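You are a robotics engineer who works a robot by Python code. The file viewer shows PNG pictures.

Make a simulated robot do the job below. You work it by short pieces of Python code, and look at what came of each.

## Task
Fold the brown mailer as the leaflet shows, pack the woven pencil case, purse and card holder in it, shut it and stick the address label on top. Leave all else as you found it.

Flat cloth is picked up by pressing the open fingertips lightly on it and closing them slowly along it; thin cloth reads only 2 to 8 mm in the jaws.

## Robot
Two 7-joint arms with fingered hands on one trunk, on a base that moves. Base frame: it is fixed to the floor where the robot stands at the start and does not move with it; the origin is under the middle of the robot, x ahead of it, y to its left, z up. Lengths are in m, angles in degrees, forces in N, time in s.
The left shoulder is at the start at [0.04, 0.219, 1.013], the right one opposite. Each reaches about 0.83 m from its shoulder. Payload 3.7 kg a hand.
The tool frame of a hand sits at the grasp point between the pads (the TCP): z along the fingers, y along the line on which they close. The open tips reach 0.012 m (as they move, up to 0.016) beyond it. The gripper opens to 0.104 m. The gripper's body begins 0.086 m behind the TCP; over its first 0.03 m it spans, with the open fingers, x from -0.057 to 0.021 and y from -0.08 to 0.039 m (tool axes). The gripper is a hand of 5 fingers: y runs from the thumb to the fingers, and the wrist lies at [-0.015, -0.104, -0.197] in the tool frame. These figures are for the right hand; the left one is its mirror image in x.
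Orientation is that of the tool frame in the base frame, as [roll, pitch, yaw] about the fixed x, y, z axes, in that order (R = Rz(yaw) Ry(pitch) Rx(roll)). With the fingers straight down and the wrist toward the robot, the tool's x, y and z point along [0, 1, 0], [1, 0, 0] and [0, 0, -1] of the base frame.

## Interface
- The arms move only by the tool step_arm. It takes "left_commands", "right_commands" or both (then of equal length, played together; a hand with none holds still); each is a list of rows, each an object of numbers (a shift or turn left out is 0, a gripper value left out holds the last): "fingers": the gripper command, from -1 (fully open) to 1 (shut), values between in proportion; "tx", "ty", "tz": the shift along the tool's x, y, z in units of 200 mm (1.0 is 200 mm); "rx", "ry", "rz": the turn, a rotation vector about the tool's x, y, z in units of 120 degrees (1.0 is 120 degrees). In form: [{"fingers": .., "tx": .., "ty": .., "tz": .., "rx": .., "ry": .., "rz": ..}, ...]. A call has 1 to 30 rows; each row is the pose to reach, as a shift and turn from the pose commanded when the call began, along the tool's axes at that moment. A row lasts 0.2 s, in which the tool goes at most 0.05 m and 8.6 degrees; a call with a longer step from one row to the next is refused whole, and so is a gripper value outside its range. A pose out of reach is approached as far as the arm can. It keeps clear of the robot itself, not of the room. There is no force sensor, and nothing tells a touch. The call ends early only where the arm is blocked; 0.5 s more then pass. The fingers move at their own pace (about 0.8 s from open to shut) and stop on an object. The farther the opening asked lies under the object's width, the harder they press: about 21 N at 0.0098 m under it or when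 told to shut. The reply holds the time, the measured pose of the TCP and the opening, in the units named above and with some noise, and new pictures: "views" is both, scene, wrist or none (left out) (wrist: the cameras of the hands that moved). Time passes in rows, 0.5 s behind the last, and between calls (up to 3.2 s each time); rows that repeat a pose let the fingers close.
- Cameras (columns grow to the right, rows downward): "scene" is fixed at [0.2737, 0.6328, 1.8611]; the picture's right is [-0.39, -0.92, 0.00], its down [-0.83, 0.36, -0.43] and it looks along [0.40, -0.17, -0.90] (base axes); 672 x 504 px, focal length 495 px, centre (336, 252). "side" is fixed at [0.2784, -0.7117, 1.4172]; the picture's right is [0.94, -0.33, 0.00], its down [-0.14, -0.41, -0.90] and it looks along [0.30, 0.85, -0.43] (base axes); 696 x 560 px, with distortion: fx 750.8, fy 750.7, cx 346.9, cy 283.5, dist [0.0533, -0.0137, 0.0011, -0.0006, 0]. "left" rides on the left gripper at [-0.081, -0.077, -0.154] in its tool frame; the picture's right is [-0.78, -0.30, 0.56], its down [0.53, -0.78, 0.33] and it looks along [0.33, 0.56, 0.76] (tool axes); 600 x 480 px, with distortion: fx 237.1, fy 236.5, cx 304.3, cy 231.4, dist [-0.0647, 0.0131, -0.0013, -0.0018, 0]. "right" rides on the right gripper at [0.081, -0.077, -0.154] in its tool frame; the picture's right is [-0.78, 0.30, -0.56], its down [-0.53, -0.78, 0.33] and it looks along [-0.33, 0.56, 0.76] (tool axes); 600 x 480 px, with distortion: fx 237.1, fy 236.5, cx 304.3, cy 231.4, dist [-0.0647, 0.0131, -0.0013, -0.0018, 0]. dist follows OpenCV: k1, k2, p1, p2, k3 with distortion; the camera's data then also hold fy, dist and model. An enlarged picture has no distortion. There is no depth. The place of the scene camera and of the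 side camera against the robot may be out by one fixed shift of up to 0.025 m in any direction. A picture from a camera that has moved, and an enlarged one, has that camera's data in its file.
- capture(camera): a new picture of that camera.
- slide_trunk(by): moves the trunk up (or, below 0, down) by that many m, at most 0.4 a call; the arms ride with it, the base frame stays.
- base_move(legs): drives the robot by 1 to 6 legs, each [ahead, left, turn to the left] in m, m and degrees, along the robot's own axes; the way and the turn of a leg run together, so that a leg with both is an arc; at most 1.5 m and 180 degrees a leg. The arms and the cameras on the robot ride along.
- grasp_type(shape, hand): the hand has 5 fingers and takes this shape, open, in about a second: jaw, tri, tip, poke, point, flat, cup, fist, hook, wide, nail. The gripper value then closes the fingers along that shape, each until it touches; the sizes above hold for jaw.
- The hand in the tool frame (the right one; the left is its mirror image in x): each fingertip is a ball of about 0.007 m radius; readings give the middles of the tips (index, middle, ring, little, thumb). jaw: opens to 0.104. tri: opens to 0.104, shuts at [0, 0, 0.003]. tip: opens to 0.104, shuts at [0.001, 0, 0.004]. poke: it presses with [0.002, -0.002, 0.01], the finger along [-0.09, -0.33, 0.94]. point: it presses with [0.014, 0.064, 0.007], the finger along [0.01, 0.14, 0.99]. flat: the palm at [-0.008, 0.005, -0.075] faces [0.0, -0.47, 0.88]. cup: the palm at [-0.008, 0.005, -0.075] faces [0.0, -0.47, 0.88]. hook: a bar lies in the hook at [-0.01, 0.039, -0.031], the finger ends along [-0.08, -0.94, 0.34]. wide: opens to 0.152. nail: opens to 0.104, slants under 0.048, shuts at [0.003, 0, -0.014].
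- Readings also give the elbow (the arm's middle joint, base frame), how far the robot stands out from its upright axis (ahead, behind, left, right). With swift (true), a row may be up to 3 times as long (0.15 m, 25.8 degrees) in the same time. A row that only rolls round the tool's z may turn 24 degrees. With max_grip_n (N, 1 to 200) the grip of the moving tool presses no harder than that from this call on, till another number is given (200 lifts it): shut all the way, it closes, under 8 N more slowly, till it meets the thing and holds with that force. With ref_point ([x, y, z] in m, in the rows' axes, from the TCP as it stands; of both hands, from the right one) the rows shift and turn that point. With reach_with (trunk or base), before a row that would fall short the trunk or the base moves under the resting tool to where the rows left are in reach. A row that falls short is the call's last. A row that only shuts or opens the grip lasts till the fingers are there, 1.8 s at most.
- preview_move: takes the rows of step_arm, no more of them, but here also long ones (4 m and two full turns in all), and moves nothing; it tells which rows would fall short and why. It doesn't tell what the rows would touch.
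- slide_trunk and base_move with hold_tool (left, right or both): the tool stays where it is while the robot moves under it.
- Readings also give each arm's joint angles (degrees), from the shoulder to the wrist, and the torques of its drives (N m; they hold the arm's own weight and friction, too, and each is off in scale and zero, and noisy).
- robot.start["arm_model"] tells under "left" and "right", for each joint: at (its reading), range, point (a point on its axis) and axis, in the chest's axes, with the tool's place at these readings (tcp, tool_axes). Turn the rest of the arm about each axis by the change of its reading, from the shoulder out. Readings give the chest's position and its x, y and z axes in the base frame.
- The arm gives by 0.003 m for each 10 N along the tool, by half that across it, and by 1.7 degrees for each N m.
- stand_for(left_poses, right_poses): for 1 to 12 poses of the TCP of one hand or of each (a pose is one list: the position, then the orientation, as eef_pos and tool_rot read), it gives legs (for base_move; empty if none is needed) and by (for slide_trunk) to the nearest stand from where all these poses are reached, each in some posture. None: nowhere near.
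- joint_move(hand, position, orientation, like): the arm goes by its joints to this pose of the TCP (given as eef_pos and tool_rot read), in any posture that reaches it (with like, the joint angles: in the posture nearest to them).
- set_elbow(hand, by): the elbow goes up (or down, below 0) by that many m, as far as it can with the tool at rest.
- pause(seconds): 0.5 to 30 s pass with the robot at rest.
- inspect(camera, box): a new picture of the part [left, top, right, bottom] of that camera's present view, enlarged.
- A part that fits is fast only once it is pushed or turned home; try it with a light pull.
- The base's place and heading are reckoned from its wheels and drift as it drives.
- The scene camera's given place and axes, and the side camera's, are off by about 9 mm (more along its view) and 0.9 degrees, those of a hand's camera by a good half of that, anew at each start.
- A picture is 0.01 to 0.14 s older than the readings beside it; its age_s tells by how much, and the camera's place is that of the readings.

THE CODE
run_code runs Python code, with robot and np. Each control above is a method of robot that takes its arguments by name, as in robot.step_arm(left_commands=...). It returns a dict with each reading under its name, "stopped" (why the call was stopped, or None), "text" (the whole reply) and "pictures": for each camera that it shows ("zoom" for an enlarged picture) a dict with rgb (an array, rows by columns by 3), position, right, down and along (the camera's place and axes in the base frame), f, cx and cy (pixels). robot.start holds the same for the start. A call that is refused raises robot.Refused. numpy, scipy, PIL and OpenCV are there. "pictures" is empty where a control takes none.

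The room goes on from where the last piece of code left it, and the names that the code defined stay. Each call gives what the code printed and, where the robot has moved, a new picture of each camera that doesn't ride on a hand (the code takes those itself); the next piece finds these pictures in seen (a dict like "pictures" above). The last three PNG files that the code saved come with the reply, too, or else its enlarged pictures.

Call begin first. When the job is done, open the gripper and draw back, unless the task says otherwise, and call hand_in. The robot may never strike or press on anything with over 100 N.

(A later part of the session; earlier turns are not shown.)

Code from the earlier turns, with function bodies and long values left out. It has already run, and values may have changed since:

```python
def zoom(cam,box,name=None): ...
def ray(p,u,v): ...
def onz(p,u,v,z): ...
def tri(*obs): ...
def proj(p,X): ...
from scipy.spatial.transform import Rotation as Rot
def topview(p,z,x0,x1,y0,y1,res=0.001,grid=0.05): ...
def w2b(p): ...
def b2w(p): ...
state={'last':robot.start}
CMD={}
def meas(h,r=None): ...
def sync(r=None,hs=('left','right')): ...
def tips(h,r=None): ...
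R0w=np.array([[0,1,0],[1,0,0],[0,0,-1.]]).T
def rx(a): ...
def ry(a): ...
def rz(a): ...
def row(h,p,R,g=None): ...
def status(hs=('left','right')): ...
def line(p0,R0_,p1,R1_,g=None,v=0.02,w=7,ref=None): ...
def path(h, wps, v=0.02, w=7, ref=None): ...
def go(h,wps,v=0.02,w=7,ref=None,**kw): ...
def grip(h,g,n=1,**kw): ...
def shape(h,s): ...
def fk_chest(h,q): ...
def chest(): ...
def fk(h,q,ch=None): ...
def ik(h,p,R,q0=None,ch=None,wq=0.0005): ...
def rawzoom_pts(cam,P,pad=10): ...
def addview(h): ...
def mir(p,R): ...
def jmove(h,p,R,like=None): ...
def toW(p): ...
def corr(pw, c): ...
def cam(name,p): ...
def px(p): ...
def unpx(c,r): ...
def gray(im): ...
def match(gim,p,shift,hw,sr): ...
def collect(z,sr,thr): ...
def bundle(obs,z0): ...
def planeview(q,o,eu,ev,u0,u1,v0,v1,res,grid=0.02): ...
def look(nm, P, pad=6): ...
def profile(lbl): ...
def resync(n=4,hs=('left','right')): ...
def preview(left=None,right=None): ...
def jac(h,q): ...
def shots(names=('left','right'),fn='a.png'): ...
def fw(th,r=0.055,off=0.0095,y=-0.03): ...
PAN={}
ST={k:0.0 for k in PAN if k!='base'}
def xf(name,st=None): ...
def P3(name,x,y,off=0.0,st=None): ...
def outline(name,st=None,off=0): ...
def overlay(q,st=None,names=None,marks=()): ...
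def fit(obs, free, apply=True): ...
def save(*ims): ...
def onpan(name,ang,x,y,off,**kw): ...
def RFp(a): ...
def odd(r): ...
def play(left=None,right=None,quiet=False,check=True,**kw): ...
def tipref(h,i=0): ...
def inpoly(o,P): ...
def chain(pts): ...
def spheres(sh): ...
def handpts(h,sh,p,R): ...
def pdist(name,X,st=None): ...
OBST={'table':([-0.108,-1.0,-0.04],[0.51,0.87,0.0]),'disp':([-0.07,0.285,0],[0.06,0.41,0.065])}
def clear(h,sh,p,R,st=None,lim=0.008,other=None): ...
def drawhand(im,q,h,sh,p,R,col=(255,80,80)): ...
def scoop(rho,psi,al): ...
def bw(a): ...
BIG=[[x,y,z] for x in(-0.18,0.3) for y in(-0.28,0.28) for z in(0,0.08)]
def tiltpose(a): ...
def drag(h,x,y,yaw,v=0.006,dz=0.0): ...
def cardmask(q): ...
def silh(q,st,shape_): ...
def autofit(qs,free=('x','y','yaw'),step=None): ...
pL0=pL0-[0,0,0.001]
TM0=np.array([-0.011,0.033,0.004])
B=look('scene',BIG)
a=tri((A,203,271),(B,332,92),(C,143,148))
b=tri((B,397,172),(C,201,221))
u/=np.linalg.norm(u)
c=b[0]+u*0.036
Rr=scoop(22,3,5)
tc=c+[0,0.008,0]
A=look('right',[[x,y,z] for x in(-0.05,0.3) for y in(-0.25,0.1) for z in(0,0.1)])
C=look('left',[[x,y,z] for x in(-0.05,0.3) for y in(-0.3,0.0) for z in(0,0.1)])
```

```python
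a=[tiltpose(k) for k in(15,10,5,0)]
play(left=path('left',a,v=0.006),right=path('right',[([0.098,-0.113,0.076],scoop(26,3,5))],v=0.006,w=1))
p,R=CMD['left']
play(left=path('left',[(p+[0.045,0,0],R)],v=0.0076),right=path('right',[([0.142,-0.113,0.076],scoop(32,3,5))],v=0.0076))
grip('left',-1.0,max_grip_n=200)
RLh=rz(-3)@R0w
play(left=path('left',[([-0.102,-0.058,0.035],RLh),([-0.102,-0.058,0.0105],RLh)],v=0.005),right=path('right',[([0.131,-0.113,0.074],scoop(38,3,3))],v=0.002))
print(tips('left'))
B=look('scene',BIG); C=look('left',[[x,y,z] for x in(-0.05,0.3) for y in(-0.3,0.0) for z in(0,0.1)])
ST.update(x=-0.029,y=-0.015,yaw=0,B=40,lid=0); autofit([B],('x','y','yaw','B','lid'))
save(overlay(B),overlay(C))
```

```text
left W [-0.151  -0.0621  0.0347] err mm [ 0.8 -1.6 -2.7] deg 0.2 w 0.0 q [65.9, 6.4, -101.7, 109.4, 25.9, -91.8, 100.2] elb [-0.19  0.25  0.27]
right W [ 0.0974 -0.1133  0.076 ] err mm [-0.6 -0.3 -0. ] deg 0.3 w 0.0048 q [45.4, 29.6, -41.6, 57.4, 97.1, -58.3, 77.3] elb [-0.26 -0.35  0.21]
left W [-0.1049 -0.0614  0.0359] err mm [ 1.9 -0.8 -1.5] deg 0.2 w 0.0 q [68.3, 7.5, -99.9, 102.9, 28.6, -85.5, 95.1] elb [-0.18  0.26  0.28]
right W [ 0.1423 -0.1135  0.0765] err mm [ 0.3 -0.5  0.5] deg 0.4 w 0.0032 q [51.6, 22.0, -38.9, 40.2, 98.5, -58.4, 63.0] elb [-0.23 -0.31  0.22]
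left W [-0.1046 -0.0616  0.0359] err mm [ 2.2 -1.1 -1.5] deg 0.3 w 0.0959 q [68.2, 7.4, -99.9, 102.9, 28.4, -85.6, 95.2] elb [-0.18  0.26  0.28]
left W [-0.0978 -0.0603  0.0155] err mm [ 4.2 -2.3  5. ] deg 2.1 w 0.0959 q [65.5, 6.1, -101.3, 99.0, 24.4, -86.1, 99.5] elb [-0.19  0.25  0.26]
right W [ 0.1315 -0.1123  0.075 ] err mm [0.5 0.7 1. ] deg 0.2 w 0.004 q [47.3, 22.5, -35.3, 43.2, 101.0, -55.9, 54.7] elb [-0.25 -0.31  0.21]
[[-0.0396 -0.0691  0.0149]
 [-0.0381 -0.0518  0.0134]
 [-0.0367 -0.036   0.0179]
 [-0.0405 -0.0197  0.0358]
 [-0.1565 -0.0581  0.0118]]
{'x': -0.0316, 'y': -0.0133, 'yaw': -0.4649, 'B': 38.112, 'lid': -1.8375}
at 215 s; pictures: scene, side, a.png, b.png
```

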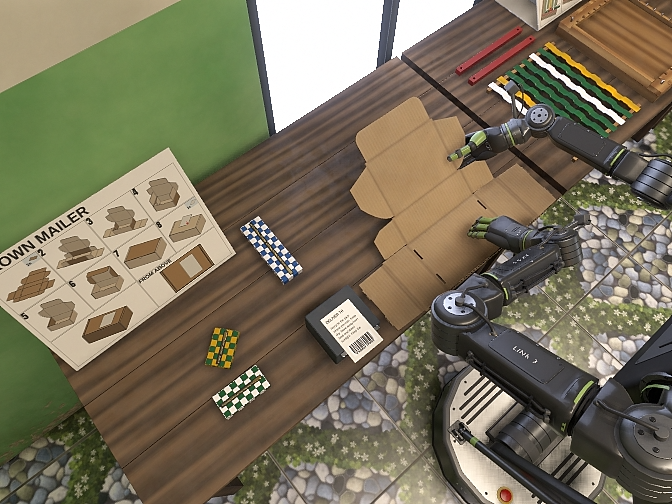

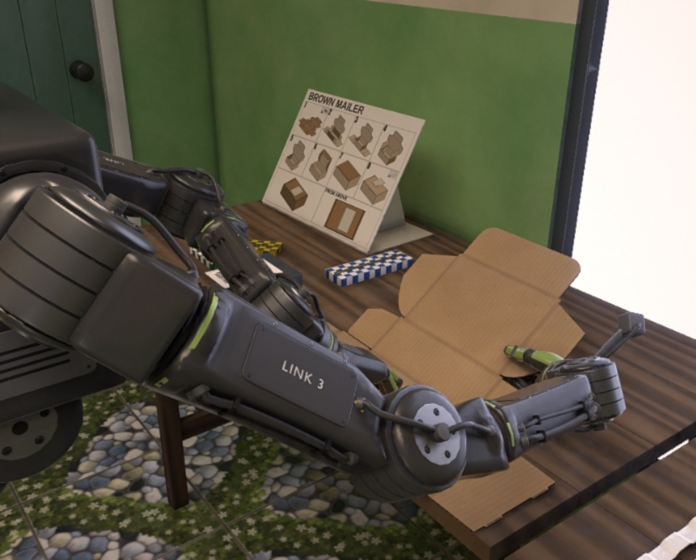

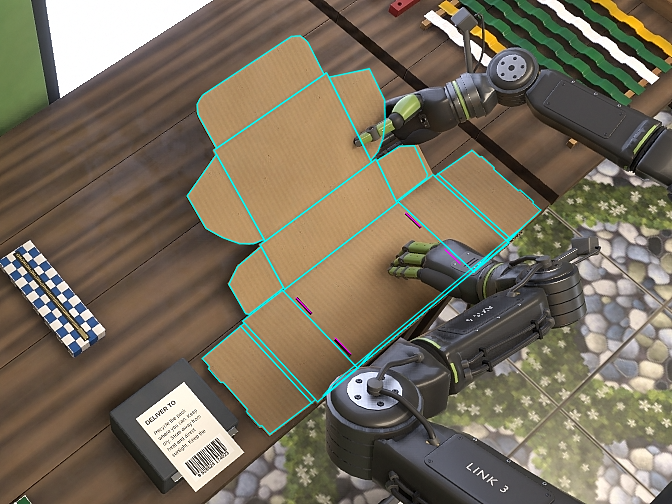

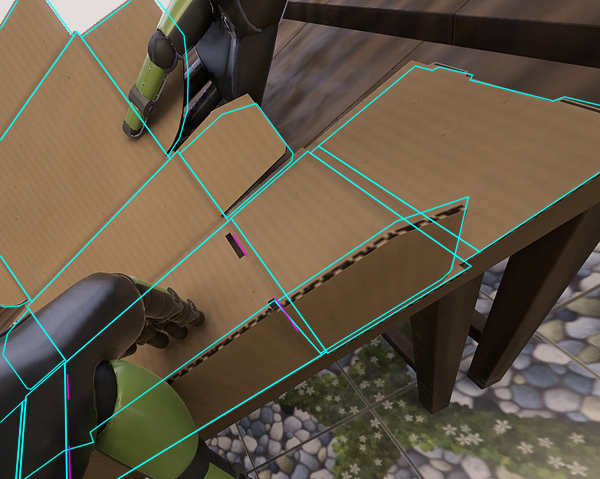

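```python
ST.update(F=88,lid=0)
def bw(a):
    s2=dict(ST); s2['B']=a; s2['lid']=0
    rho=np.interp(a,[38,85,125],[38,80,105]); psi=np.interp(a,[38,85,125],[3,-5,-14])
    return P3('lid',0.187,-0.098,0,s2),scoop(rho,psi,2),s2
print(bw(40)[0],CMD['right'][0])
q=np.array(state['last']['right_joint angles'])
for a in(40,55,70,85,100,115,125):
    p,R,s2=bw(a); q,e,an=ik('right',p,R,q)
    print(a,np.round(q),round(e,3),np.round(fk('right',q)[2][[3,5]],2).tolist(),clear('right','jaw1',p,R,s2,0.0,other=('left','jaw-1',*meas('left'))),clear('left','jaw-1',*meas('left'),s2,0.02).keys())
go('left',[([-0.102,-0.058,0.009],RLh)],v=0.005)
go('right',[bw(a)[:2] for a in range(45,86,5)],v=0.008)
print(tips('left'))
B=look('scene',BIG); C=look('left',[[x,y,z] for x in(-0.05,0.2) for y in(-0.3,0.0) for z in(0,0.2)])
ST.update(B=85)
save(overlay(B),overlay(C))
```

```text
[ 0.1281 -0.1126  0.0741] [ 0.131 -0.113  0.074]
40 [ 47.  22. -34.  43. 102. -56.  52.] 0.0 [[-0.25, -0.31, 0.21], [0.04, -0.31, 0.14]] {'B:l': -4, 'DR:i': 0, 'DR:t': -1, 'eBR:l': -2, 'eBR:palm': -2, 'lid:i': -4, 'lid:m': -5, 'lid:r': -4, 'lid:t': -4} dict_keys(['F:palm', 'F:t', 'base:i', 'base:m', 'base:r', 'table:i', 'table:m', 'table:r'])
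55 [ 39.  26. -31.  58. 102. -50.  44.] 0.0 [[-0.28, -0.34, 0.18], [0.01, -0.31, 0.15]] {'B:l': -5, 'DR:r': -1, 'DR:t': -1, 'eBR:l': -4, 'lid:i': -4, 'lid:m': -5, 'lid:r': -5, 'lid:t': -4} dict_keys(['F:palm', 'F:t', 'base:i', 'base:m', 'base:r', 'table:i', 'table:m', 'table:r'])
70 [ 31.  28. -26.  68. 104. -46.  33.] 0.0 [[-0.31, -0.35, 0.16], [-0.02, -0.31, 0.15]] {'B:l': -6, 'DR:m': 0, 'DR:r': -2, 'DR:t': -1, 'eBR:l': -6, 'lid:i': -4, 'lid:m': -6, 'lid:r': -6, 'lid:t': -4} dict_keys(['F:palm', 'F:t', 'base:i', 'base:m', 'base:r', 'table:i', 'table:m', 'table:r'])
85 [ 23.  28. -20.  76. 106. -43.  18.] 0.0 [[-0.35, -0.35, 0.14], [-0.06, -0.31, 0.14]] {'B:l': -6, 'DR:m': -1, 'DR:r': -4, 'DR:t': -1, 'eBR:l': -7, 'lid:i': -3, 'lid:m': -6, 'lid:r': -6, 'lid:t': -4} dict_keys(['F:palm', 'F:t', 'base:i', 'base:m', 'base:r', 'table:i', 'table:m', 'table:r'])
100 [ 16.  28. -15.  83. 107. -42.   7.] 0.0 [[-0.38, -0.35, 0.13], [-0.09, -0.31, 0.13]] {'B:l': -4, 'DR:m': -2, 'DR:r': -6, 'DR:t': -1, 'eBR:l': -8, 'lid:i': -3, 'lid:m': -7, 'lid:r': -9, 'lid:t': -4} dict_keys(['F:palm', 'F:t', 'base:i', 'base:m', 'base:r', 'table:i', 'table:m', 'table:r'])
115 [  9.  26. -10.  88. 108. -42.  -7.] 0.0 [[-0.41, -0.34, 0.12], [-0.12, -0.3, 0.11]] {'B:l': 0, 'DR:m': -3, 'DR:r': -8, 'DR:t': -2, 'eBR:l': -7, 'lid:i': -3, 'lid:m': -8, 'lid:r': -7, 'lid:t': -4} dict_keys(['F:palm', 'F:t', 'base:i', 'base:m', 'base:r', 'table:i', 'table:m', 'table:r'])
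125 [  5.  23.  -7.  89. 110. -43. -17.] 0.0 [[-0.43, -0.33, 0.11], [-0.14, -0.3, 0.1]] {'DR:m': -4, 'DR:r': -8, 'DR:t': -2, 'eBR:l': -6, 'lid:i': -3, 'lid:m': -9, 'lid:r': -6, 'lid:t': -4} dict_keys(['F:palm', 'F:t', 'base:i', 'base:m', 'base:r', 'lid:m', 'lid:palm', 'table:i', 'table:m', 'table:r'])
left W [-0.0976 -0.0602  0.0146] err mm [ 4.4 -2.2  5.6] deg 2.1 w 0.0961 q [65.3, 6.1, -101.4, 98.9, 24.2, -86.1, 99.6] elb [-0.19  0.25  0.26]
right W [ 0.0522 -0.1133  0.1171] err mm [ 0.7 -1.3  3. ] deg 0.2 w 0.0031 q [23.3, 28.7, -20.5, 76.5, 107.3, -42.3, 17.6] elb [-0.35 -0.35  0.15]
[[-0.0403 -0.0697  0.0134]
 [-0.0384 -0.0528  0.012 ]
 [-0.0373 -0.0366  0.0164]
 [-0.041  -0.0203  0.0343]
 [-0.1572 -0.0583  0.0105]]
at 223 s; pictures: scene, side, a.png, b.png
```

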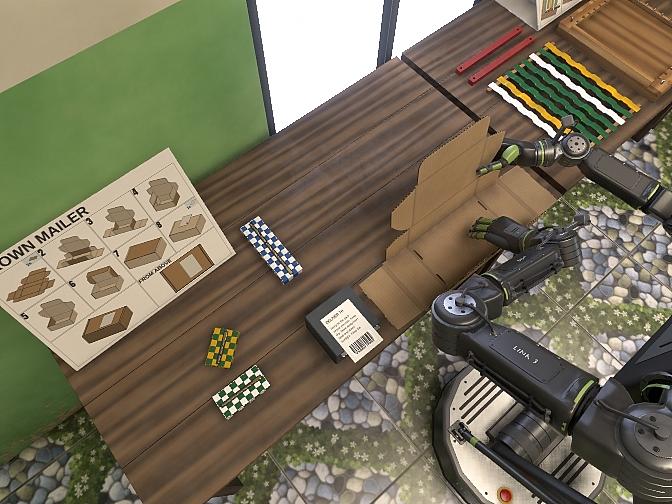

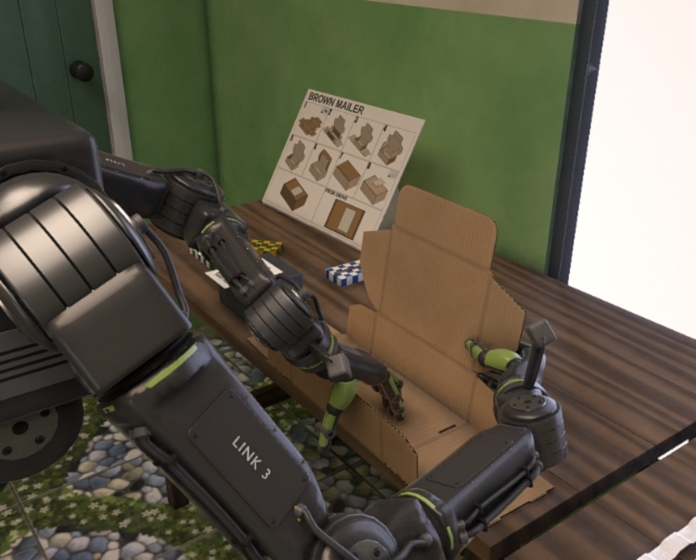

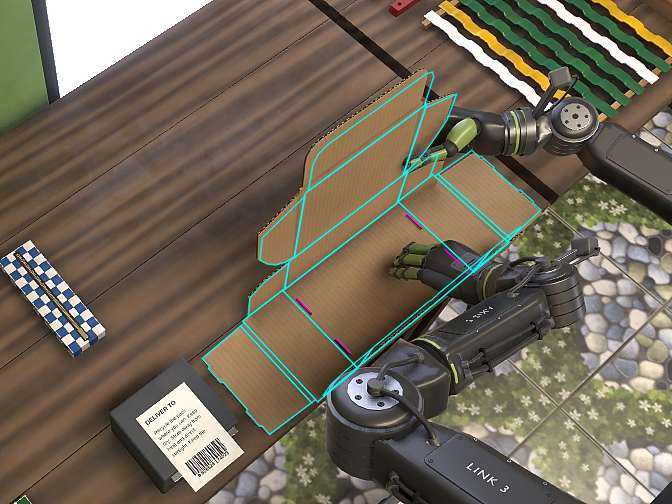

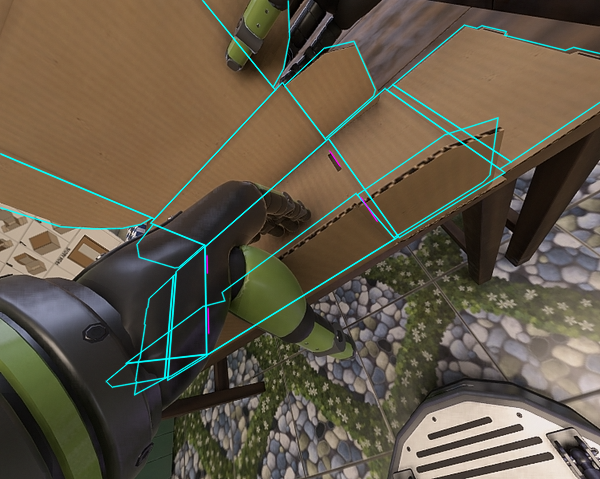

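```python
go('right',[bw(a)[:2] for a in list(range(90,121,5))+[124]],v=0.008)
S=look('side',[[x,y,z] for x in(-0.15,0.15) for y in(-0.2,0.2) for z in(0,0.28)]); s3=dict(ST); s3['B']=124
go('right',[bw(a)[:2] for a in range(120,89,-5)],v=0.008)
grip('right',0.0,max_grip_n=200)
B=look('scene',BIG); C=look('left',[[x,y,z] for x in(-0.05,0.2) for y in(-0.3,0.0) for z in(0,0.2)])
ST.update(B=90)
save(overlay(S,s3),overlay(B),overlay(C))
```

```text
right W [-0.0204 -0.11    0.1084] err mm [ 1.2  1.5 13.2] deg 1.5 w 0.002 q [6.2, 24.2, -8.4, 89.2, 112.5, -42.1, -17.4] elb [-0.43 -0.33  0.11]
right W [ 0.0411 -0.1129  0.117 ] err mm [-0.4 -0.9  2.5] deg 0.8 w 0.0029 q [21.0, 28.7, -18.9, 78.9, 107.4, -42.1, 13.7] elb [-0.36 -0.35  0.14]
right W [ 0.0413 -0.1112  0.1135] err mm [-0.3  0.7 -1. ] deg 0.2 w 0.0508 q [21.0, 28.5, -18.9, 78.5, 107.5, -42.1, 13.7] elb [-0.36 -0.35  0.14]
at 236 s; pictures: scene, side, a.png, b.png, c.png
```

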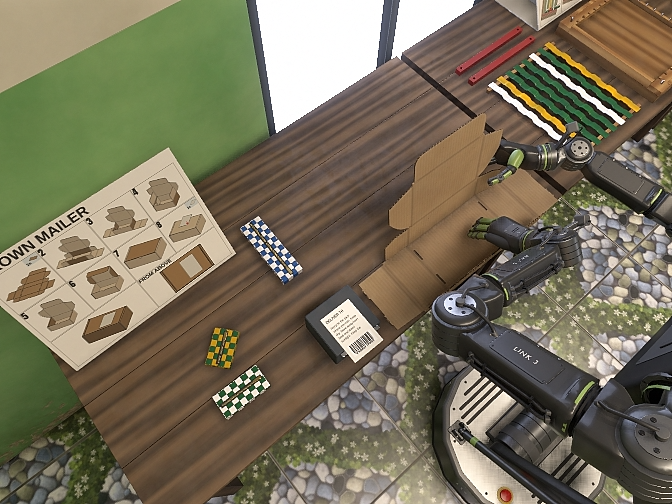

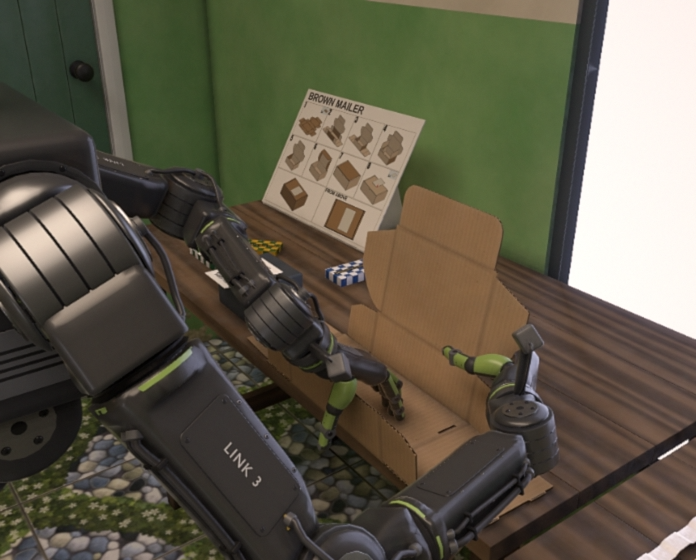

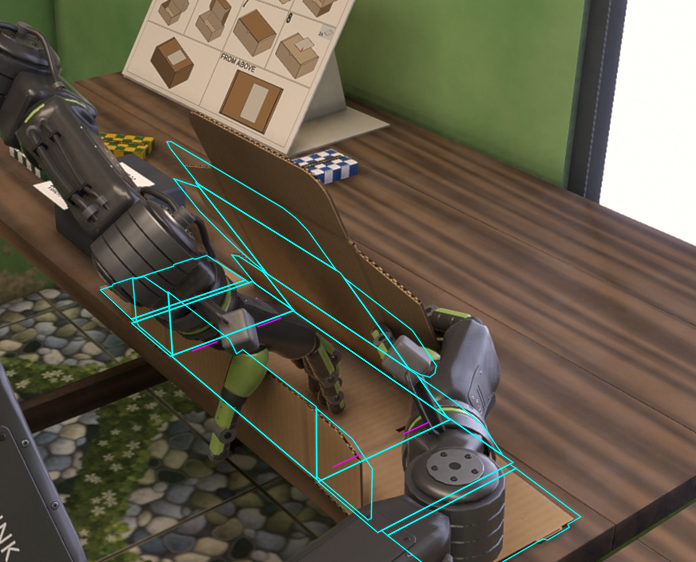

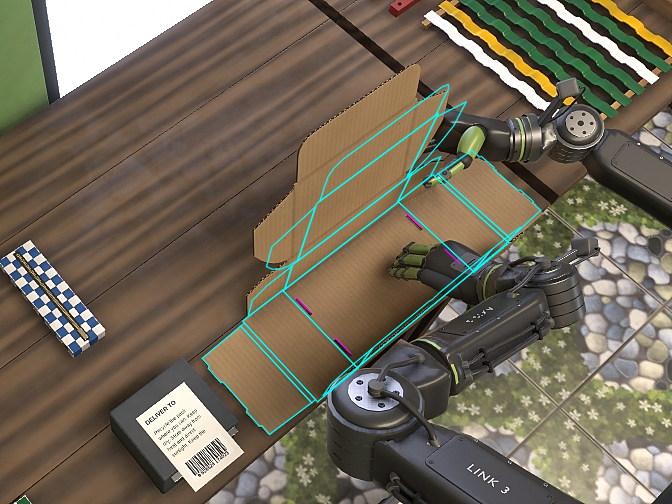

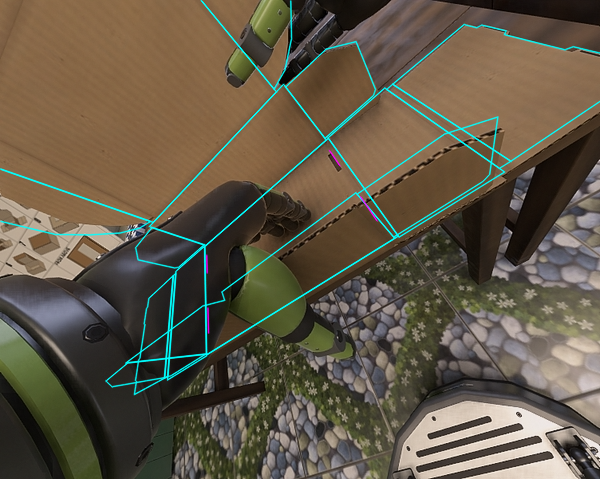

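```python
p,R=CMD['right']
go('right',[(p+[0.012,0,0.003],R),(p+[0.012,-0.1,0.03],R),(p+[-0.02,-0.14,0.08],ry(30)@R)],v=0.015)
B=look('scene',BIG); C=look('right',[[x,y,z] for x in(-0.12,0.1) for y in(-0.22,0.1) for z in(0,0.15)])
ST.update(B=85,lid=-5,F=84); autofit([B],('B','lid','T'))
S=look('side',[[x,y,z] for x in(-0.15,0.15) for y in(-0.25,0.2) for z in(0,0.28)])
save(overlay(S),overlay(B),overlay(C))
```

```text
right W [ 0.0216 -0.2532  0.1967] err mm [-0.  -1.2  2.2] deg 0.3 w 0.0511 q [31.6, 52.8, -22.1, 79.6, 111.7, -63.1, 52.2] elb [-0.36 -0.45  0.24]
{'B': 84.6545, 'lid': -6.0755, 'T': 1.8787}
at 243 s; pictures: scene, side, a.png, b.png, c.png
```

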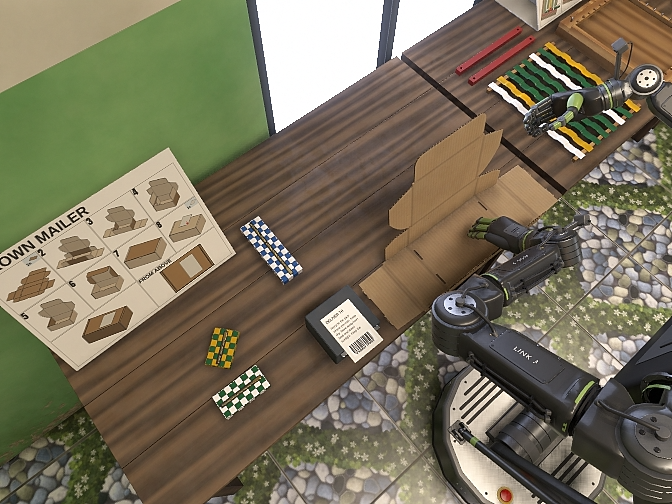

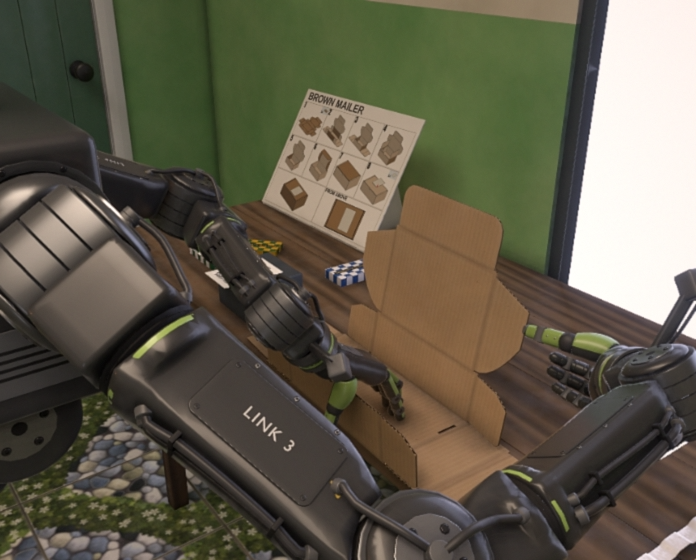

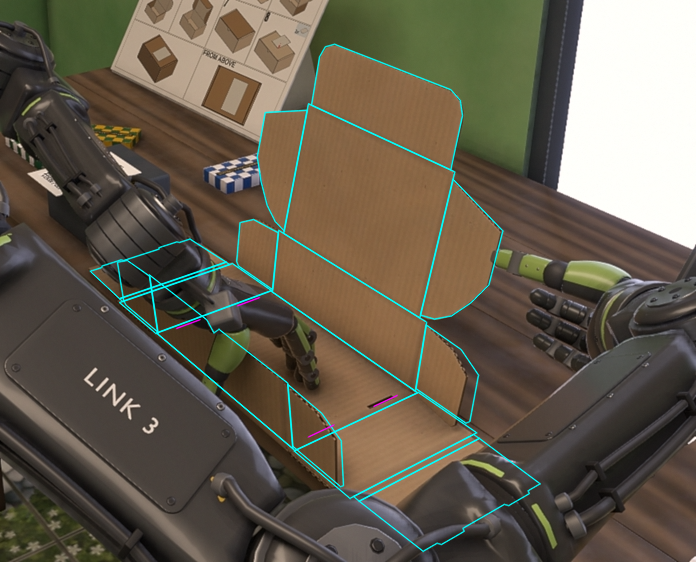

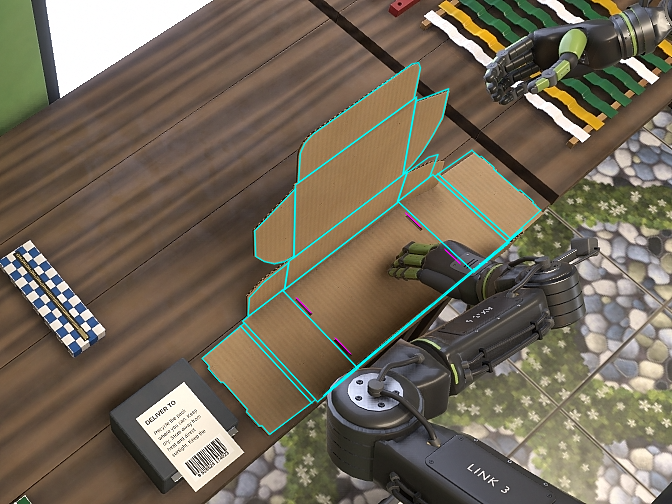

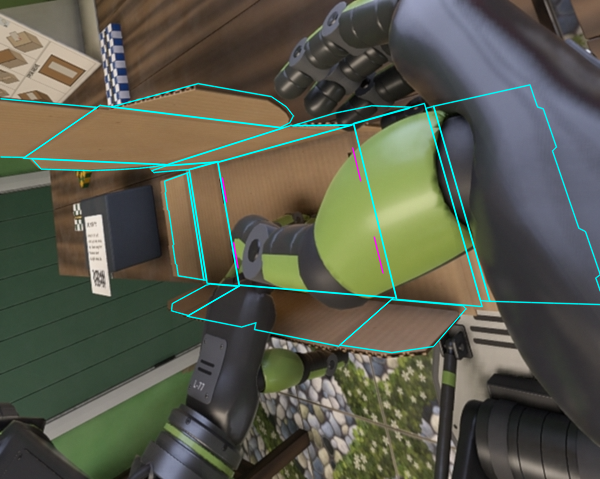

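```python
ST.update(T=0,eBR=15)
p,R=CMD['left']
go('left',[(p+[0,0,0.018],R),([-0.104,-0.024,0.027],R0w)],v=0.01)
grip('left',0.0,quiet=True)
print(tips('left'))
# fingers 0.033 ahead of the TCP, wall's inner face at about x=-0.106
print(clear('left','jaw0',np.array([-0.131,-0.024,0.024]),R0w))
go('left',[([-0.163,-0.024,0.024],R0w)],v=0.006)
go('left',[([-0.15,-0.024,0.03],R0w),([-0.145,-0.024,0.12],R0w)],v=0.015)
B=look('scene',BIG); ST.update(x=-0.06); autofit([B],('x','y','yaw'))
C=look('right',[[x,y,z] for x in(-0.15,0.1) for y in(-0.22,0.1) for z in(0,0.15)])
save(overlay(B),overlay(C))
```

```text
left W [-0.1018 -0.0247  0.0253] err mm [ 2.2 -0.7 -1.7] deg 0.5 w 0.0959 q [66.4, 11.8, -100.2, 105.2, 26.5, -88.5, 100.7] elb [-0.19  0.28  0.27]
[[-0.0693 -0.0304  0.0216]
 [-0.069  -0.0138  0.0209]
 [-0.0685  0.0031  0.0246]
 [-0.0665  0.018   0.037 ]
 [-0.1348 -0.0253  0.0218]]
{'F:i': 1, 'F:l': 5, 'F:m': 1, 'F:r': 2}
left W [-0.1614 -0.0253  0.0203] err mm [ 1.6 -1.3 -3.7] deg 0.5 w 0.0524 q [63.0, 10.3, -102.9, 113.5, 22.8, -97.0, 107.0] elb [-0.2   0.27  0.25]
left W [-0.144  -0.0248  0.1184] err mm [ 1.  -0.8 -1.6] deg 0.5 w 0.0526 q [71.8, 10.9, -92.2, 119.5, 35.2, -104.3, 102.7] elb [-0.18  0.28  0.3 ]
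{'x': -0.0538, 'y': -0.0131, 'yaw': -1.1746}
at 253 s; pictures: scene, side, a.png, b.png
```

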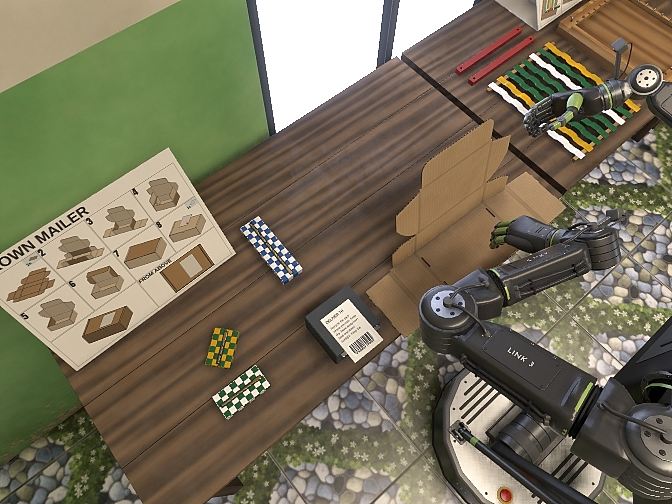

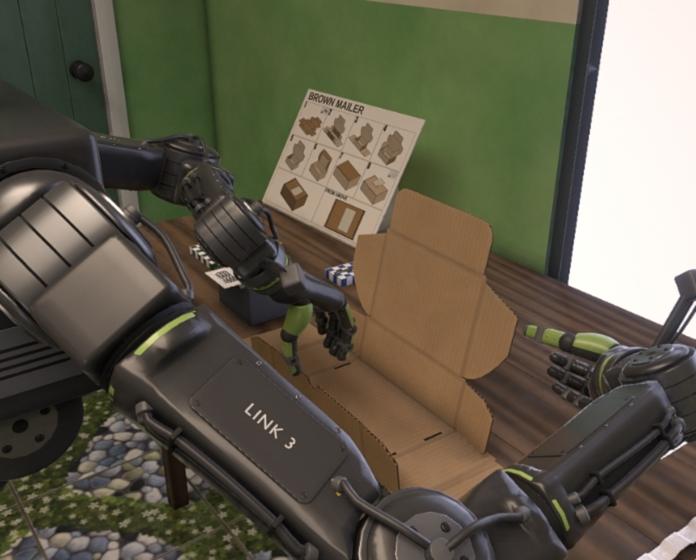

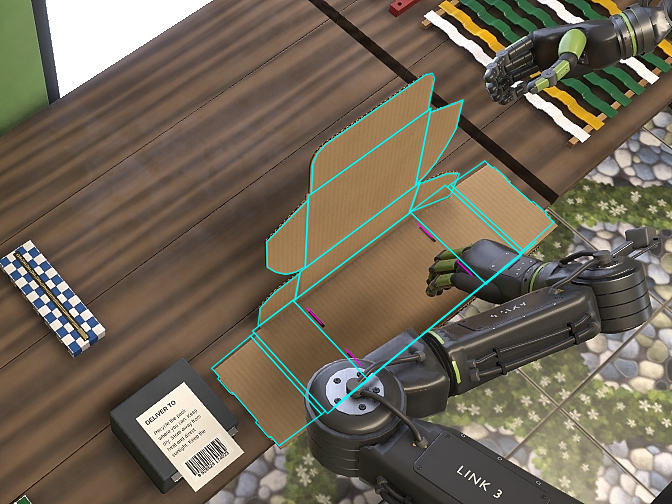

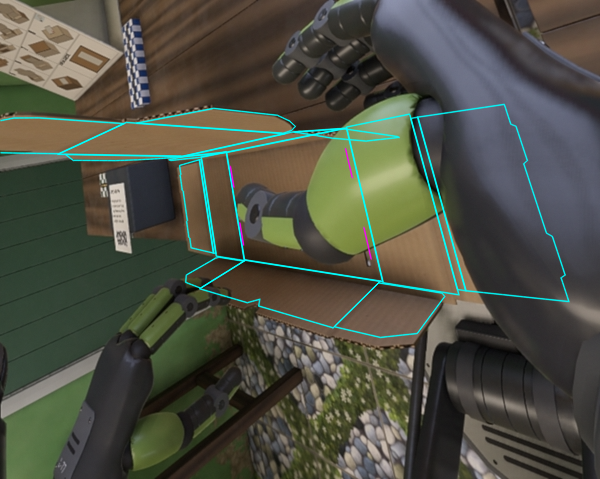

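```python
ST.update(x=-0.058,F=82)
RH=rz(-82)@R0w; ph=np.array([-0.068,0.02,0.0105])
print(clear('left','jaw0',ph,RH,lim=0.025))
go('left',[([-0.13,0.02,0.14],rz(-40)@R0w),([-0.068,0.02,0.13],RH),(ph+[0,0,0.02],RH)],v=0.025)
go('left',[(ph,RH)],v=0.005)
print(tips('left'))
A=look('left',[[x,y,z] for x in(-0.15,0.05) for y in(-0.29,0.0) for z in(0,0.1)])
B=look('scene',BIG)
S=look('side',[[x,y,z] for x in(-0.15,0.1) for y in(-0.29,0.2) for z in(0,0.1)])
save(A['rgb'],B['rgb'],S['rgb'])
```

```text
{'base:i': -3, 'base:l': 12, 'base:m': -4, 'base:r': 0, 'base:t': -2, 'table:i': 0, 'table:l': 15, 'table:m': -1, 'table:r': 3, 'table:t': 1}
left W [-0.0654  0.0187  0.028 ] err mm [ 2.6 -1.3 -2.5] deg 0.2 w 0.0526 q [72.8, 29.0, -97.9, 90.6, 90.2, -39.3, -26.2] elb [-0.2   0.37  0.31]
left W [-0.0665  0.0175  0.015 ] err mm [ 1.5 -2.5  4.5] deg 0.3 w 0.0531 q [71.1, 28.2, -98.0, 89.0, 89.7, -38.4, -27.2] elb [-0.2   0.37  0.3 ]
[[-0.0682 -0.0146  0.011 ]
 [-0.051  -0.0137  0.0119]
 [-0.0343 -0.0122  0.0145]
 [-0.0193 -0.0123  0.0268]
 [-0.0718  0.0534  0.0113]]
at 258 s; pictures: scene, side, a.png, b.png, c.png
```

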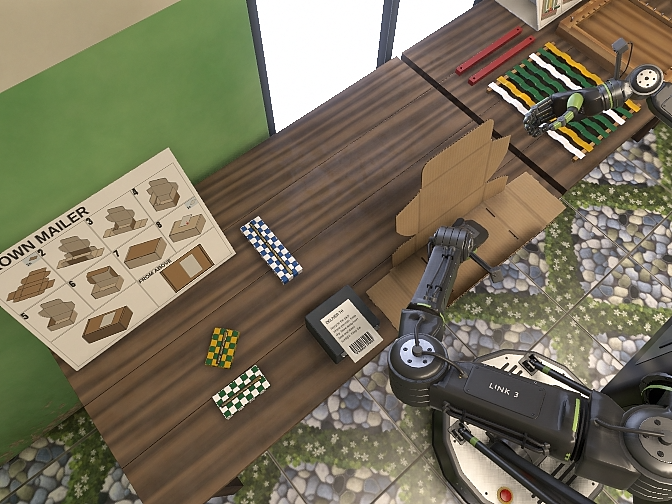

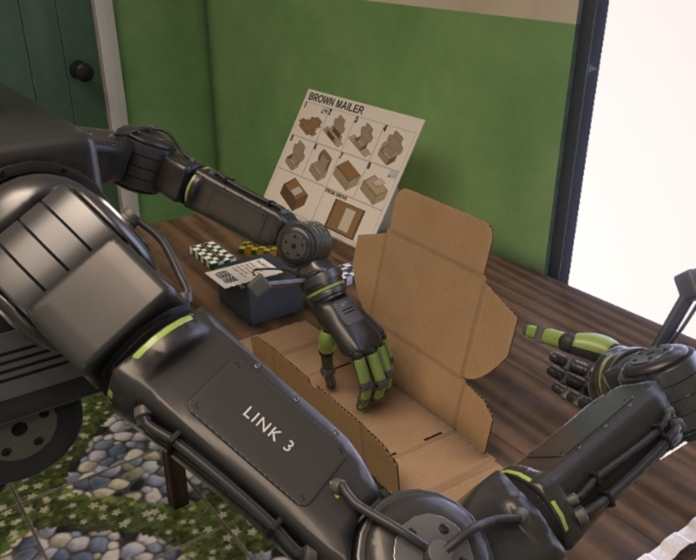

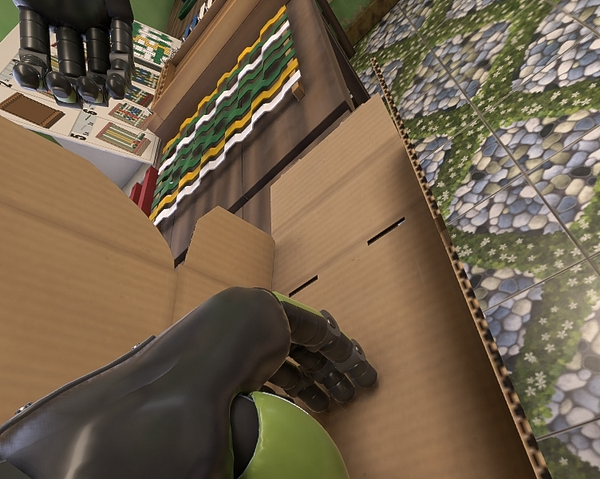

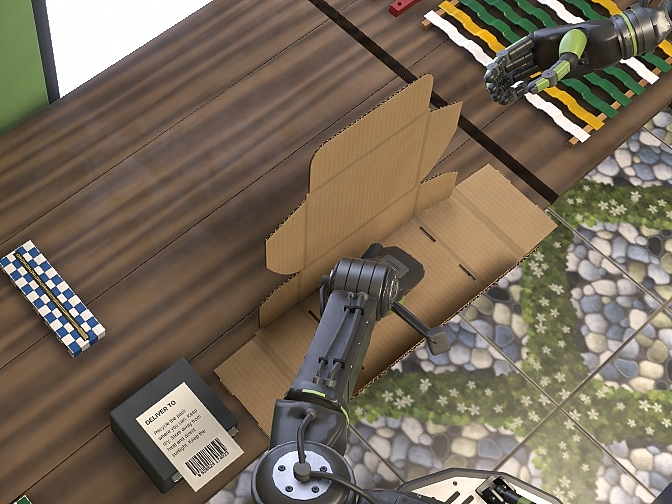

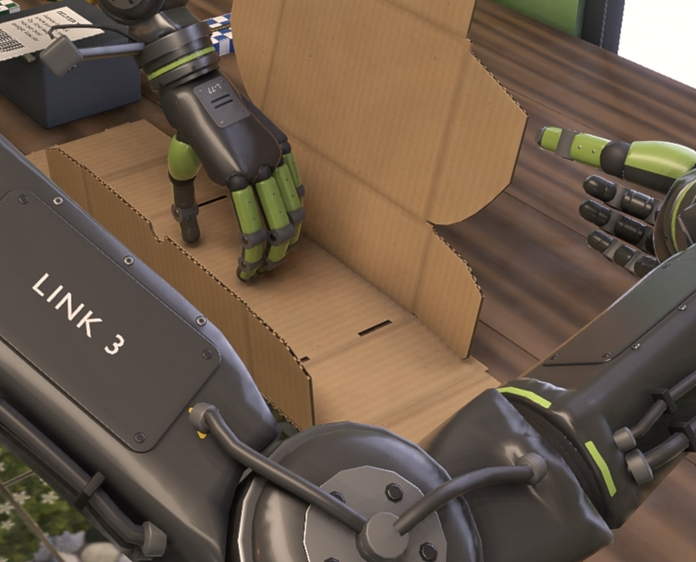

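```python
fit([(A,'base',-0.039,-0.1095,386,231),(A,'base',0.039,-0.1095,303,286),(B,'base',-0.039,-0.1095,467,271),(B,'base',0.039,-0.1095,428,233),(S,'base',0.039,-0.1095,375,327),(B,'IR',0.068,-0.27,488,164),(B,'IR',-0.068,-0.27,557,223),(B,'IL',0.068,0.27,215,371)],['x','y','yaw'])
fit([(A,'eFR',-0.13,-0.182,373,57),(S,'eFR',-0.13,-0.182,310,377),(S,'eFL',-0.13,0.182,47,149),(S,'F',-0.138,0,161,240)],['F','eFR','eFL'])
fit([(A,'eBR',0.13,-0.182,217,205),(S,'eBR',0.13,-0.182,482,298),(S,'eBR',0.081,-0.182,470,355),(B,'eBR',0.13,-0.182,457,172),(S,'lid',0.149,-0.104,428,221),(A,'lid',0.149,-0.104,176,268),(S,'DR',0.264,-0.17,527,115),(S,'lid',0.294,-0.104,471,40),(B,'DL',0.264,0.17,267,240),(B,'DR',0.264,-0.17,463,100)],['B','lid','eBR','DR','DL'])
def mind(h,sh,p,R,st,skip=None,other=None,tipidx=None):
    X,r,lab=handpts(h,sh,p,R); best=1;who=None
    for n in PAN:
        d=pdist(n,X,st)-r
        if skip and n in skip[0]:
            near=np.linalg.norm(X-skip[1],axis=1); d=d+np.maximum(0,0.03-0.55*near)
        k=d.argmin()
        if d[k]<best: best=d[k];who=n+':'+lab[k]
    for n,(lo,hi) in OBST.items():
        d=np.linalg.norm(np.maximum(0,np.maximum(lo-X,X-hi)),axis=1)-r; k=d.argmin()
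        if d[k]<best: best=d[k];who=n+':'+lab[k]
    if other is not None:
        X2,r2,l2=handpts(*other); D=np.linalg.norm(X[::2,None]-X2[::2],axis=2)-r[::2,None]-r2[::2]
        if D.min()-0.01<best: best=D.min()-0.01;who='other'
    return best,who
OBST['table2']=([-0.108,-1.0,-0.04],[0.51,-0.40,0.015])
TP=np.array([0.013,0.061,0.002])
def ori(yaw,pitch,roll=0): return rz(yaw)@ry(-pitch)@rx(roll)@R0w
oth=('left','jaw0',*meas('left'))
for ear,sx in(('eFR',-1),('eBR',1)):
    for a in(0,30,60,90,118):
        s2=dict(ST); s2[ear]=a
        if ear=='eBR': s2['eFR']=85
        c=P3(ear,sx*0.120,-0.163,-0.009,s2); res=[]
        for yaw in range(0,121,15):
            for pit in(-15,0,15,30):
                R=ori(yaw,pit); m,w=mind('right','point',c-R@TP,R,s2,([ear],c),oth); res.append((round(m*1000),yaw,pit,w))
        print(ear,a,c,sorted(res)[::-1][:5])
```

```text
{'x': -0.0609, 'y': -0.0123, 'yaw': -1.139} res [-1.8 -0.9 -1.3 -0.3  0.2  0.6 -0.5  0.9 -0.5  1.3 -0.4 -0.5  0.1  1.9
 -0.7  0.8]
{'F': 84.9628, 'eFR': -2.8075, 'eFL': 0.2941} res [ 1.2  4.4 -0.7  3.3  0.2  0.6  0.4 -0.1]
{'B': 79.6956, 'lid': -3.0027, 'eBR': 8.3753, 'DR': 1.8087, 'DL': 1.6568} res [-0.7  1.7  0.3 -0.7 -2.2  2.  -0.4 -1.3 -4.6  1.2  0.9  3.9 -0.7 -0.5
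  0.  -0.  -1.4  1.9 -1.3  0.1]
eFR 0 [-0.1511 -0.1736  0.0465] [(30, 15, 30, 'eFR:i'), (30, 0, 30, 'eFR:i'), (29, 0, 15, 'eFR:i'), (28, 30, 30, 'eFR:m'), (28, 15, 15, 'eFR:i')]
eFR 30 [-0.125  -0.1719  0.0488] [(30, 45, 30, 'eFR:i'), (30, 30, 30, 'eFR:i'), (30, 15, 30, 'eFR:i'), (30, 0, 30, 'eFR:i'), (29, 30, 15, 'eFR:i')]
eFR 60 [-0.1031 -0.1573  0.0507] [(30, 75, 30, 'eFR:i'), (30, 60, 30, 'eFR:i'), (30, 60, 15, 'eFR:i'), (30, 45, 30, 'eFR:i'), (30, 30, 30, 'eFR:i')]
eFR 90 [-0.0915 -0.1337  0.0517] [(30, 90, 30, 'eFR:i'), (30, 90, 15, 'eFR:i'), (30, 75, 30, 'eFR:i'), (30, 75, 15, 'eFR:i'), (30, 60, 30, 'eFR:i')]
eFR 118 [-0.0927 -0.1092  0.0516] [(30, 105, 15, 'eFR:i'), (30, 90, 30, 'eFR:i'), (30, 90, 15, 'eFR:i'), (30, 75, 30, 'eFR:i'), (27, 75, 15, 'eFR:i')]
eBR 0 [ 0.027  -0.1771  0.0451] [(24, 120, 30, 'eBR:i'), (21, 120, 15, 'eBR:i'), (20, 105, 30, 'eBR:i'), (19, 105, 15, 'eBR:i'), (15, 90, 30, 'eBR:i')]
eBR 30 [ 0.0012 -0.1744  0.0498] [(30, 120, 30, 'eBR:i'), (28, 105, 30, 'eBR:i'), (24, 90, 30, 'eBR:i'), (22, 90, 15, 'eBR:i'), (19, 105, 15, 'DR:m')]
eBR 60 [-0.0197 -0.159   0.0537] [(30, 90, 30, 'eBR:i'), (29, 75, 30, 'eBR:i'), (25, 105, 30, 'DR:r'), (25, 75, 15, 'eBR:i'), (25, 60, 30, 'eBR:i')]
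eBR 90 [-0.0303 -0.135   0.0557] [(30, 75, 30, 'eBR:i'), (30, 60, 30, 'eBR:i'), (29, 60, 15, 'eBR:i'), (24, 45, 0, 'eBR:i'), (23, 45, 15, 'eFR:t')]
eBR 118 [-0.0282 -0.1105  0.0554] [(21, 30, -15, 'eBR:i'), (21, 15, -15, 'eBR:i'), (21, 0, -15, 'eBR:i'), (20, 75, 30, 'DR:l'), (20, 45, -15, 'DR:l')]
at 258 s; pictures: none, as the robot has not moved
```

```python
def Bw(p): return rz(ST['yaw'])@np.asarray(p,float)+[ST['x'],ST['y'],0]
def BR(R): return rz(ST['yaw'])@R
def err(h):
    p,R=meas(h); return np.round((p-CMD[h][0])*1000,1), round(float(np.degrees(Rot.from_matrix(CMD[h][1].T@R).magnitude())),1)
go('left',[(ph+[0,0,0.02],RH),([-0.068,0.02,0.13],RH),([-0.13,0.0,0.14],rz(-35)@R0w,-1),(Bw([-0.071,-0.045,0.12]),BR(R0w)),(Bw([-0.071,-0.045,0.03]),BR(R0w))],v=0.025)
go('left',[(Bw([-0.071,-0.045,0.0095]),BR(R0w))],v=0.005); print(tips('left')[:3])
def bw(a,lid=-5):
    s2=dict(ST); s2['B']=a; s2['lid']=lid
    rho=np.interp(a,[80,128],[77,108]); psi=np.interp(a,[80,128],[0,-8])
    return P3('lid',0.195,-0.111,0,s2),BR(scoop(rho,psi,0)),s2
for a in(80,100,115,128):
    p,R,s2=bw(a); print(a,p,clear('right','jaw1',p,R,s2,0.006,other=('left','jaw-1',*meas('left'))),clear('left','jaw-1',*meas('left'),s2,0.012))
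p,R,_=bw(80,-3)
go('right',[(p+[0,-0.11,0.01],R),(p,R)],v=0.015)
for g in(0.5,0.8,1.0):
    grip('right',g,quiet=True,max_grip_n=6); print(state['last']['right_grip_width'],np.array(state['last']['right_fingertips'])[:,1])
A=look('left',[[x,y,z] for x in(-0.1,0.1) for y in(-0.29,0.0) for z in(0,0.15)])
save(overlay(A))
```

```text
left W [-0.1294 -0.0568  0.0284] err mm [ 3.4 -0.9 -1.6] deg 0.1 w 0.1011 q [67.9, 5.6, -103.4, 105.1, 28.1, -91.0, 105.3] elb [-0.18  0.25  0.28]
left W [-0.1301 -0.0597  0.0141] err mm [ 2.6 -3.8  4.6] deg 1.3 w 0.1004 q [66.1, 4.9, -104.8, 103.0, 25.3, -90.0, 105.9] elb [-0.19  0.24  0.27]
[[-0.0724 -0.0665  0.0117]
 [-0.0718 -0.0483  0.012 ]
 [-0.0709 -0.0344  0.0164]]
80 [ 0.0358 -0.1253  0.1198] {'B:l': 5, 'DR:i': -4, 'DR:l': 0, 'DR:m': -4, 'DR:r': -3, 'DR:t': -4, 'eBR:l': 2, 'lid:i': -3, 'lid:m': -3, 'lid:r': -1, 'lid:t': -2} {'F:t': 9, 'base:i': 2, 'base:m': 1, 'base:r': 5, 'table:i': 5, 'table:m': 4, 'table:r': 8}
100 [-0.0061 -0.1244  0.1212] {'B:l': 5, 'DR:i': -3, 'DR:l': -2, 'DR:m': -6, 'DR:r': -6, 'DR:t': -4, 'eBR:l': -1, 'lid:i': -3, 'lid:m': -3, 'lid:r': -1, 'lid:t': -2} {'F:t': 9, 'base:i': 2, 'base:m': 1, 'base:r': 5, 'table:i': 5, 'table:m': 4, 'table:r': 8}
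115 [-0.0365 -0.1238  0.1127] {'DR:i': -3, 'DR:l': -2, 'DR:m': -7, 'DR:r': -9, 'DR:t': -4, 'eBR:l': -1, 'lid:i': -3, 'lid:m': -4, 'lid:r': 0, 'lid:t': -2} {'F:t': 9, 'base:i': 2, 'base:m': 1, 'base:r': 5, 'table:i': 5, 'table:m': 4, 'table:r': 8}
128 [-0.0603 -0.1234  0.0992] {'DR:i': -3, 'DR:l': -1, 'DR:m': -8, 'DR:r': -7, 'DR:t': -4, 'eBR:l': 0, 'lid:i': -2, 'lid:m': -3, 'lid:r': 1, 'lid:t': -2} {'F:t': 9, 'base:i': 2, 'base:m': 1, 'base:r': 5, 'table:i': 5, 'table:m': 4, 'table:r': 8}
right W [ 0.0341 -0.1245  0.121 ] err mm [-0.2  0.7  0.8] deg 0.2 w 0.0511 q [19.7, 30.6, -18.9, 79.0, 112.1, -42.9, 19.7] elb [-0.37 -0.36  0.15]
0.0263 [ 0.0164  0.0206  0.0206  0.0236 -0.0164]
0.0112 [ 0.008   0.0115  0.013   0.0154 -0.0087]
0.0 [ 0.0058  0.007   0.0072  0.0038 -0.0083]
at 271 s; pictures: scene, side, a.png
```

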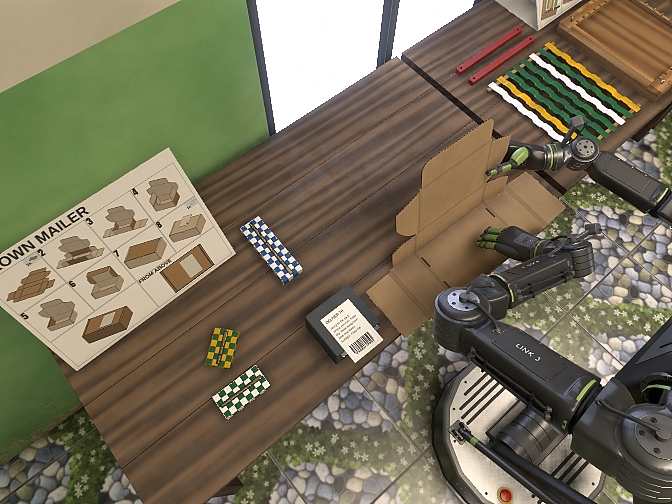

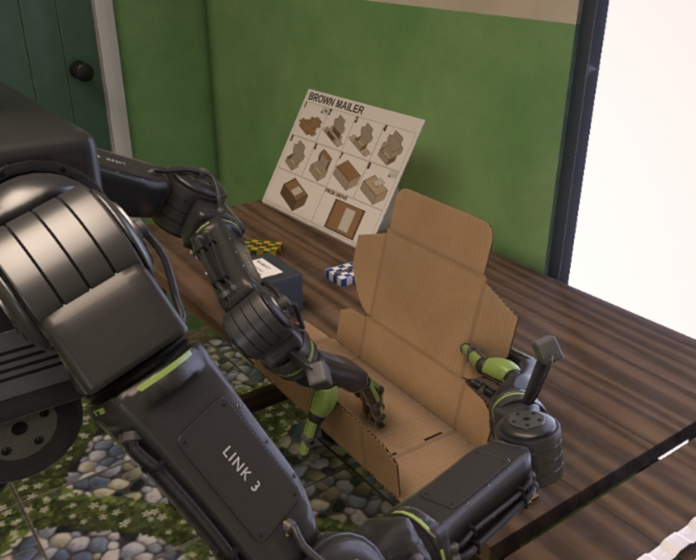

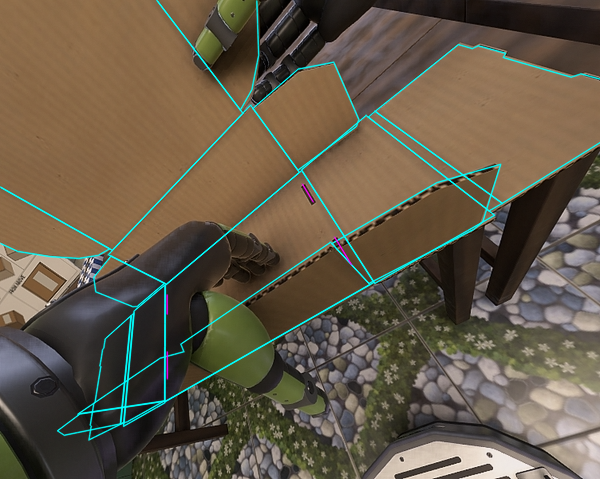

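```python
for a in(90,100,110,116,122,128):
    go('right',[bw(k)[:2] for k in(a-4,a)],v=0.008,quiet=True); e=err('right'); print(a,e,state['last']['right_joint torques'])
    if np.linalg.norm(e[0])>7: break
A=look('left',[[x,y,z] for x in(-0.1,0.1) for y in(-0.29,0.0) for z in(0,0.15)])
S=look('side',[[x,y,z] for x in(-0.15,0.1) for y in(-0.25,0.2) for z in(0,0.28)]); s3=bw(a)[2]
save(overlay(A,s3),overlay(S,s3))
```

```text
90 (array([0.8, 1.3, 1.6]), 0.2) [8.57, 5.67, 3.98, 5.22, 0.74, -0.19, 0.08]
100 (array([1.3, 1. , 0.6]), 0.4) [7.94, 5.89, 3.3, 4.73, 0.45, -0.18, 0.11]
110 (array([-0. ,  1. ,  1.4]), 0.5) [4.78, 6.62, 2.8, 4.38, -0.16, -0.28, -0.01]
116 (array([0.6, 0.5, 3.8]), 0.7) [3.82, 6.2, 3.06, 3.13, -0.33, -0.29, -0.03]
122 (array([-0.2,  0.3,  1.7]), 0.4) [4.65, 6.38, 2.76, 5.05, 0.17, -0.01, 0.15]
128 (array([-0.4,  1.1,  2.5]), 0.6) [4.66, 5.27, 1.6, 4.37, 0.24, -0.43, 0.15]
at 278 s; pictures: scene, side, a.png, b.png
```

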